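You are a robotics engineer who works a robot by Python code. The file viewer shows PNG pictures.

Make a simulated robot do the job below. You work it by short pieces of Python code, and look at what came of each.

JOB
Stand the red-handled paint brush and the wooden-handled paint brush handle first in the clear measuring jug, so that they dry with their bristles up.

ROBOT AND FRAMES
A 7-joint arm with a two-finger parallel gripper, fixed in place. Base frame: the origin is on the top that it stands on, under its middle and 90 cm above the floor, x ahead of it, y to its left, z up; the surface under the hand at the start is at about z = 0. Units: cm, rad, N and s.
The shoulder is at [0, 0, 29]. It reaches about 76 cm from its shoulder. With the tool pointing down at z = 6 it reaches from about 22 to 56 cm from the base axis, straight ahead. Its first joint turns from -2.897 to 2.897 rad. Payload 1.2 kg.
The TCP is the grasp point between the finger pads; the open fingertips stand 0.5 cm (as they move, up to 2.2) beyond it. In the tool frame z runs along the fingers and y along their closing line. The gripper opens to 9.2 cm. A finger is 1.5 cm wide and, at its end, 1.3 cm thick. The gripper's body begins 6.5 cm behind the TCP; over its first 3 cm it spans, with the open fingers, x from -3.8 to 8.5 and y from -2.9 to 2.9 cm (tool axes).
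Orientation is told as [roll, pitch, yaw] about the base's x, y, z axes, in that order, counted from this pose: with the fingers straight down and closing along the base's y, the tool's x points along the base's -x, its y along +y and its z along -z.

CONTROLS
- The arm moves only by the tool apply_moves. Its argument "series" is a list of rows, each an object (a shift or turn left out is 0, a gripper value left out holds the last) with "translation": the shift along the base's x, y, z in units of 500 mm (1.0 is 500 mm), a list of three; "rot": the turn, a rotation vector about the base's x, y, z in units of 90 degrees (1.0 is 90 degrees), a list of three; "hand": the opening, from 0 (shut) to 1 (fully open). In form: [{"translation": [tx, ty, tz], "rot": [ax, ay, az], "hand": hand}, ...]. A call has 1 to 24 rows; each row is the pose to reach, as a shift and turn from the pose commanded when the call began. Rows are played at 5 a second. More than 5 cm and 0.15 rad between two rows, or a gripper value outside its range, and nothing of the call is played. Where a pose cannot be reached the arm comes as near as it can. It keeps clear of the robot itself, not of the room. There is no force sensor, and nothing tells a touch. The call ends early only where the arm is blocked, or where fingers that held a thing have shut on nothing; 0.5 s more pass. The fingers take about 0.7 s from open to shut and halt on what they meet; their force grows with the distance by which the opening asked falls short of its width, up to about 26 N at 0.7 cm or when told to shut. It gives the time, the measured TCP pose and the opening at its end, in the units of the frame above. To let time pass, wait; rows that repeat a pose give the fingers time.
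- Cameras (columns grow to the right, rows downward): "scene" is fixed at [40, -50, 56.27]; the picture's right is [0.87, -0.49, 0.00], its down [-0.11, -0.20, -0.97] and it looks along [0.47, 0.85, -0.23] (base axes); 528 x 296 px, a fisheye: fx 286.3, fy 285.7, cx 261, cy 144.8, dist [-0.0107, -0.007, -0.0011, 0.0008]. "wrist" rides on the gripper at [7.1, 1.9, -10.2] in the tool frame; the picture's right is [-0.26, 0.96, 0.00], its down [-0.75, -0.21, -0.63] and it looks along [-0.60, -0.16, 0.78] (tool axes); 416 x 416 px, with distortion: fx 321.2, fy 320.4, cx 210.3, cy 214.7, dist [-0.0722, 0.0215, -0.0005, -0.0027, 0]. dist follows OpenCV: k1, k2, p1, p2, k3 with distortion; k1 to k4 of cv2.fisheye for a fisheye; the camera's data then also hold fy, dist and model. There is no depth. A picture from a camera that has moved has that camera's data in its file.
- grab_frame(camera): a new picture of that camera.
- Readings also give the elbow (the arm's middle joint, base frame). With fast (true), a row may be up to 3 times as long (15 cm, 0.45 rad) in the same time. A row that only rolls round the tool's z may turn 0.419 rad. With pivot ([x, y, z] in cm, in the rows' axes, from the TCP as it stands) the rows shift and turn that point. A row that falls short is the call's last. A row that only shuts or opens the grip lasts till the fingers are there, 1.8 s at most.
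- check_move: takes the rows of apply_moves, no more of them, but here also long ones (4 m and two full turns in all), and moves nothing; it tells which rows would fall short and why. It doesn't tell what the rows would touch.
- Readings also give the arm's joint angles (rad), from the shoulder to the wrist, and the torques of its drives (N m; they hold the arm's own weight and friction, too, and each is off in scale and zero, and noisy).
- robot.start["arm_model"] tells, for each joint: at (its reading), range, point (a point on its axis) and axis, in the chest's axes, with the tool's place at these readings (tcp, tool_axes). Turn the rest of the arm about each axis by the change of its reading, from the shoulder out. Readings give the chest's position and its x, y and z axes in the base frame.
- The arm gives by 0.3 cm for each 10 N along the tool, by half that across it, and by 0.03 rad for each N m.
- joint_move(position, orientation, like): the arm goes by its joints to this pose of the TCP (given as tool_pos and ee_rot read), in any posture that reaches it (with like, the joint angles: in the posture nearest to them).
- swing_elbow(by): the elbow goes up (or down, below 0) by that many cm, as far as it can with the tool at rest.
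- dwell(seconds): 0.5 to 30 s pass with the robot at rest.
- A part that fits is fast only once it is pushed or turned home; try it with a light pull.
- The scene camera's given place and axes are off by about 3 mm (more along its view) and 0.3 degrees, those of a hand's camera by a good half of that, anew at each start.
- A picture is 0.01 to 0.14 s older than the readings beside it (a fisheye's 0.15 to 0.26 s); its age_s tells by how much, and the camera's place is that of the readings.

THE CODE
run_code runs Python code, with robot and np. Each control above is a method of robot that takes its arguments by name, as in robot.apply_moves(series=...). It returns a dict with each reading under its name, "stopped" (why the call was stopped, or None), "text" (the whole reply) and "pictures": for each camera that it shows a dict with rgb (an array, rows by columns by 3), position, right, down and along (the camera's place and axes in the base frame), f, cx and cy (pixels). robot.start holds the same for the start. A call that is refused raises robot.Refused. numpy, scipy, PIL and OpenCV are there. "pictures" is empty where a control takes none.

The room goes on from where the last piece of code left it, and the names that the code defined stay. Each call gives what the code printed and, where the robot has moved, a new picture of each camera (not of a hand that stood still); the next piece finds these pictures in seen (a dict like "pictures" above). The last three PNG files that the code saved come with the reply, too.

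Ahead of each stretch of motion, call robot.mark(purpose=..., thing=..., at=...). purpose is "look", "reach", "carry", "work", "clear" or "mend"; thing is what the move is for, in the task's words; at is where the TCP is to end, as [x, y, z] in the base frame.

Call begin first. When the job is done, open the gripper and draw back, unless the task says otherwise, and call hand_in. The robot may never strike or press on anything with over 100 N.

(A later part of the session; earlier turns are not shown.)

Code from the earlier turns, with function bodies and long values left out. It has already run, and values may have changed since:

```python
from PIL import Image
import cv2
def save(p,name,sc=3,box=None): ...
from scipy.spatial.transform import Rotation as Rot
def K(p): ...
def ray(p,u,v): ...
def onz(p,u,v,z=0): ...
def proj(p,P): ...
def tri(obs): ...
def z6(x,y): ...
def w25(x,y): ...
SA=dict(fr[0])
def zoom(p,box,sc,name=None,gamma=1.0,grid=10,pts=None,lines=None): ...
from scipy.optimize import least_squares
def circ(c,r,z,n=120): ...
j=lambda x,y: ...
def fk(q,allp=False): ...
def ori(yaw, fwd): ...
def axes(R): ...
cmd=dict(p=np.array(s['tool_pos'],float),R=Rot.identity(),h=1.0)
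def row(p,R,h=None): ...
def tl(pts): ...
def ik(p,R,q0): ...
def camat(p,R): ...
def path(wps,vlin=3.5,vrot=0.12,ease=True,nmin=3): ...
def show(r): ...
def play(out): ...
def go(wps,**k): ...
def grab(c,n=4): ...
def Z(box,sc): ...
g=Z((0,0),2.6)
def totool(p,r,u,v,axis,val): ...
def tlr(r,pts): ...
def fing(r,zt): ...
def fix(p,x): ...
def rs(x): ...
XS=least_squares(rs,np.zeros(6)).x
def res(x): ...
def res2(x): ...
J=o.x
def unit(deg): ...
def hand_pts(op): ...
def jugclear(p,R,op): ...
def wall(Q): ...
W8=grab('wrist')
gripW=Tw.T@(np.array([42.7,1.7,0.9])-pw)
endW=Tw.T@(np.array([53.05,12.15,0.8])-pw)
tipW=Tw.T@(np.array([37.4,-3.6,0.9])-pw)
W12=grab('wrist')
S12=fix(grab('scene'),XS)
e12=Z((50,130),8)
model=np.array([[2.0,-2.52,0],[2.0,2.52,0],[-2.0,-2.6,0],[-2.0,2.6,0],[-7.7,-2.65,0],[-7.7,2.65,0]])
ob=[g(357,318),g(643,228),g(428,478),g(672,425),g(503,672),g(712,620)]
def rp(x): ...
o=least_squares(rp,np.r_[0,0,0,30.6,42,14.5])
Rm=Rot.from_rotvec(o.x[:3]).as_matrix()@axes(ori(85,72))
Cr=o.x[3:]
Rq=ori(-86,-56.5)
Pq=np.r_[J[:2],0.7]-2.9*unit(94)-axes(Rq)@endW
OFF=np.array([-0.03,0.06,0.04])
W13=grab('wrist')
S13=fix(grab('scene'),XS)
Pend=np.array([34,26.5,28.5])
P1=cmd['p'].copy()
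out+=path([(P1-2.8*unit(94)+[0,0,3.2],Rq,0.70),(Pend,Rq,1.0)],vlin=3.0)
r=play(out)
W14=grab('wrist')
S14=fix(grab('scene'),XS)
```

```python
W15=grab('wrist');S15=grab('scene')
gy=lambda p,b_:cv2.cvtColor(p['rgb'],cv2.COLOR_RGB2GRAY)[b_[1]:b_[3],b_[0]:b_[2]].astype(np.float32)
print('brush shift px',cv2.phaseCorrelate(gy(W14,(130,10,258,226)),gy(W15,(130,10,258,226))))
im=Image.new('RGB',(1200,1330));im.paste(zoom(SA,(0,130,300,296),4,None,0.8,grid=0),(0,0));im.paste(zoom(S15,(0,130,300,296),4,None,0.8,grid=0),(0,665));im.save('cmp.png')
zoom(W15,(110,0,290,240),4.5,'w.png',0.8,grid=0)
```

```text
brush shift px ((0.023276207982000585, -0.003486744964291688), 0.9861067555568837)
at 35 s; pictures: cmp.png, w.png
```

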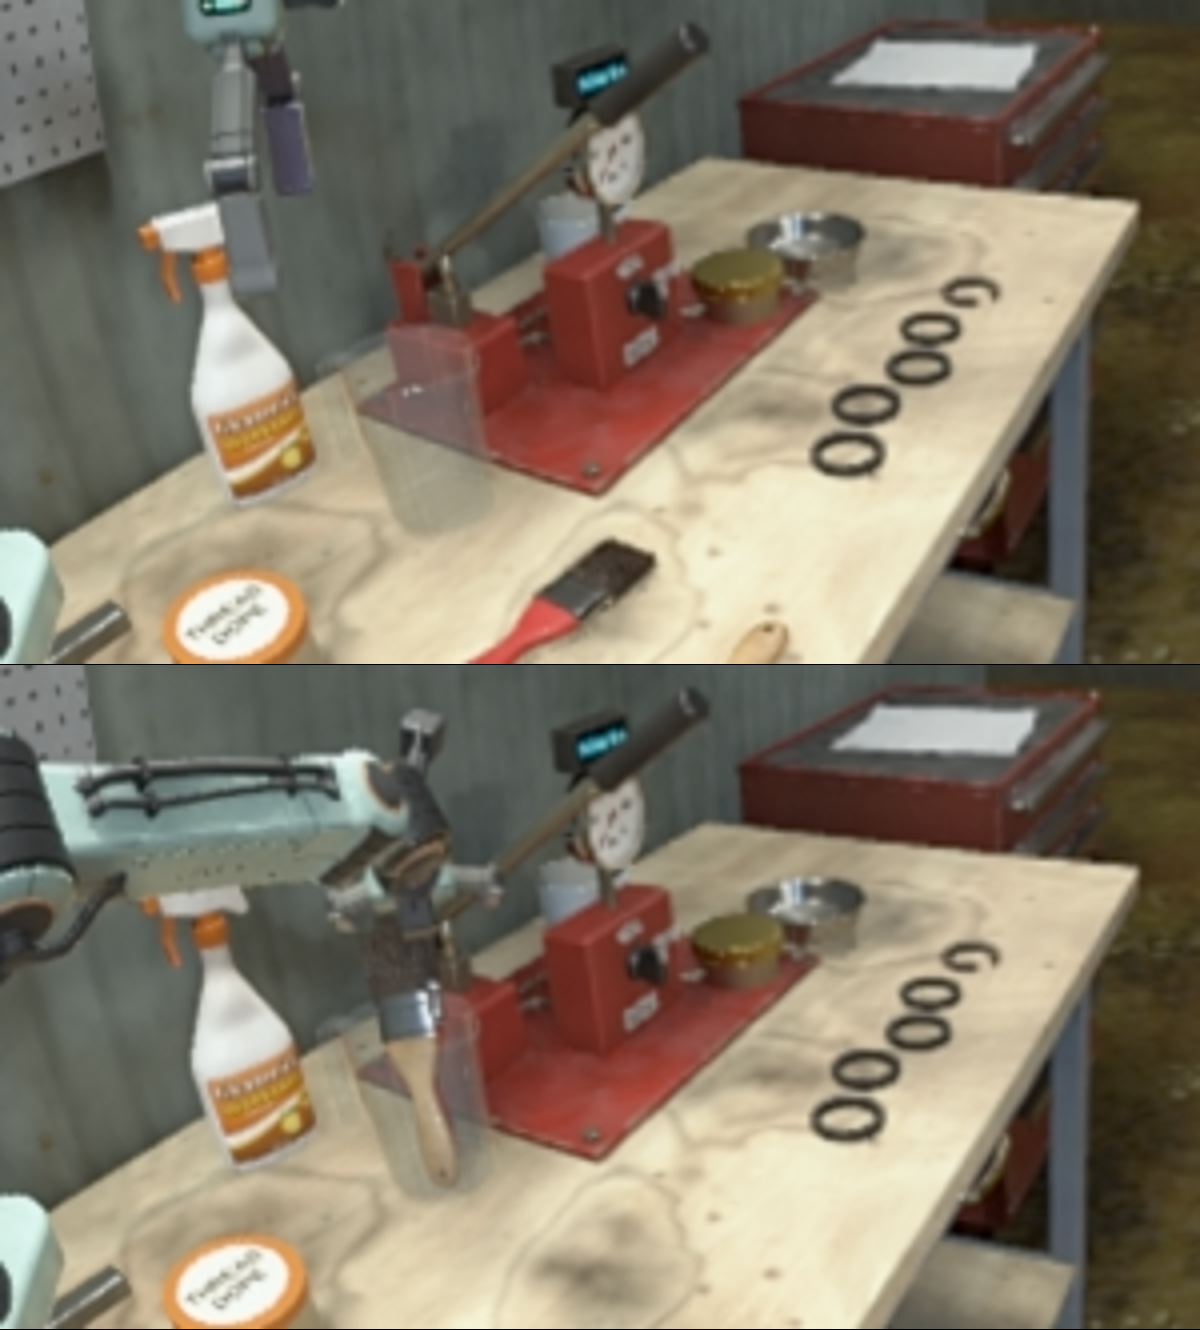

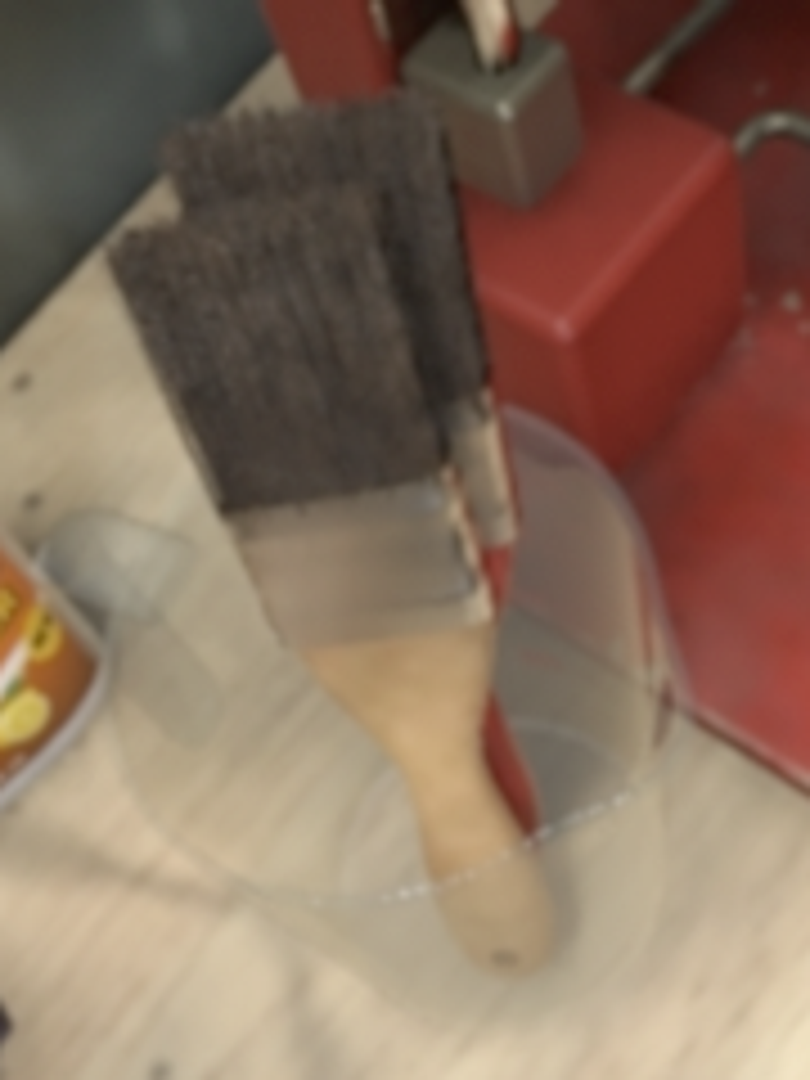

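Request:
hand_in()

```text
Handed in.
```

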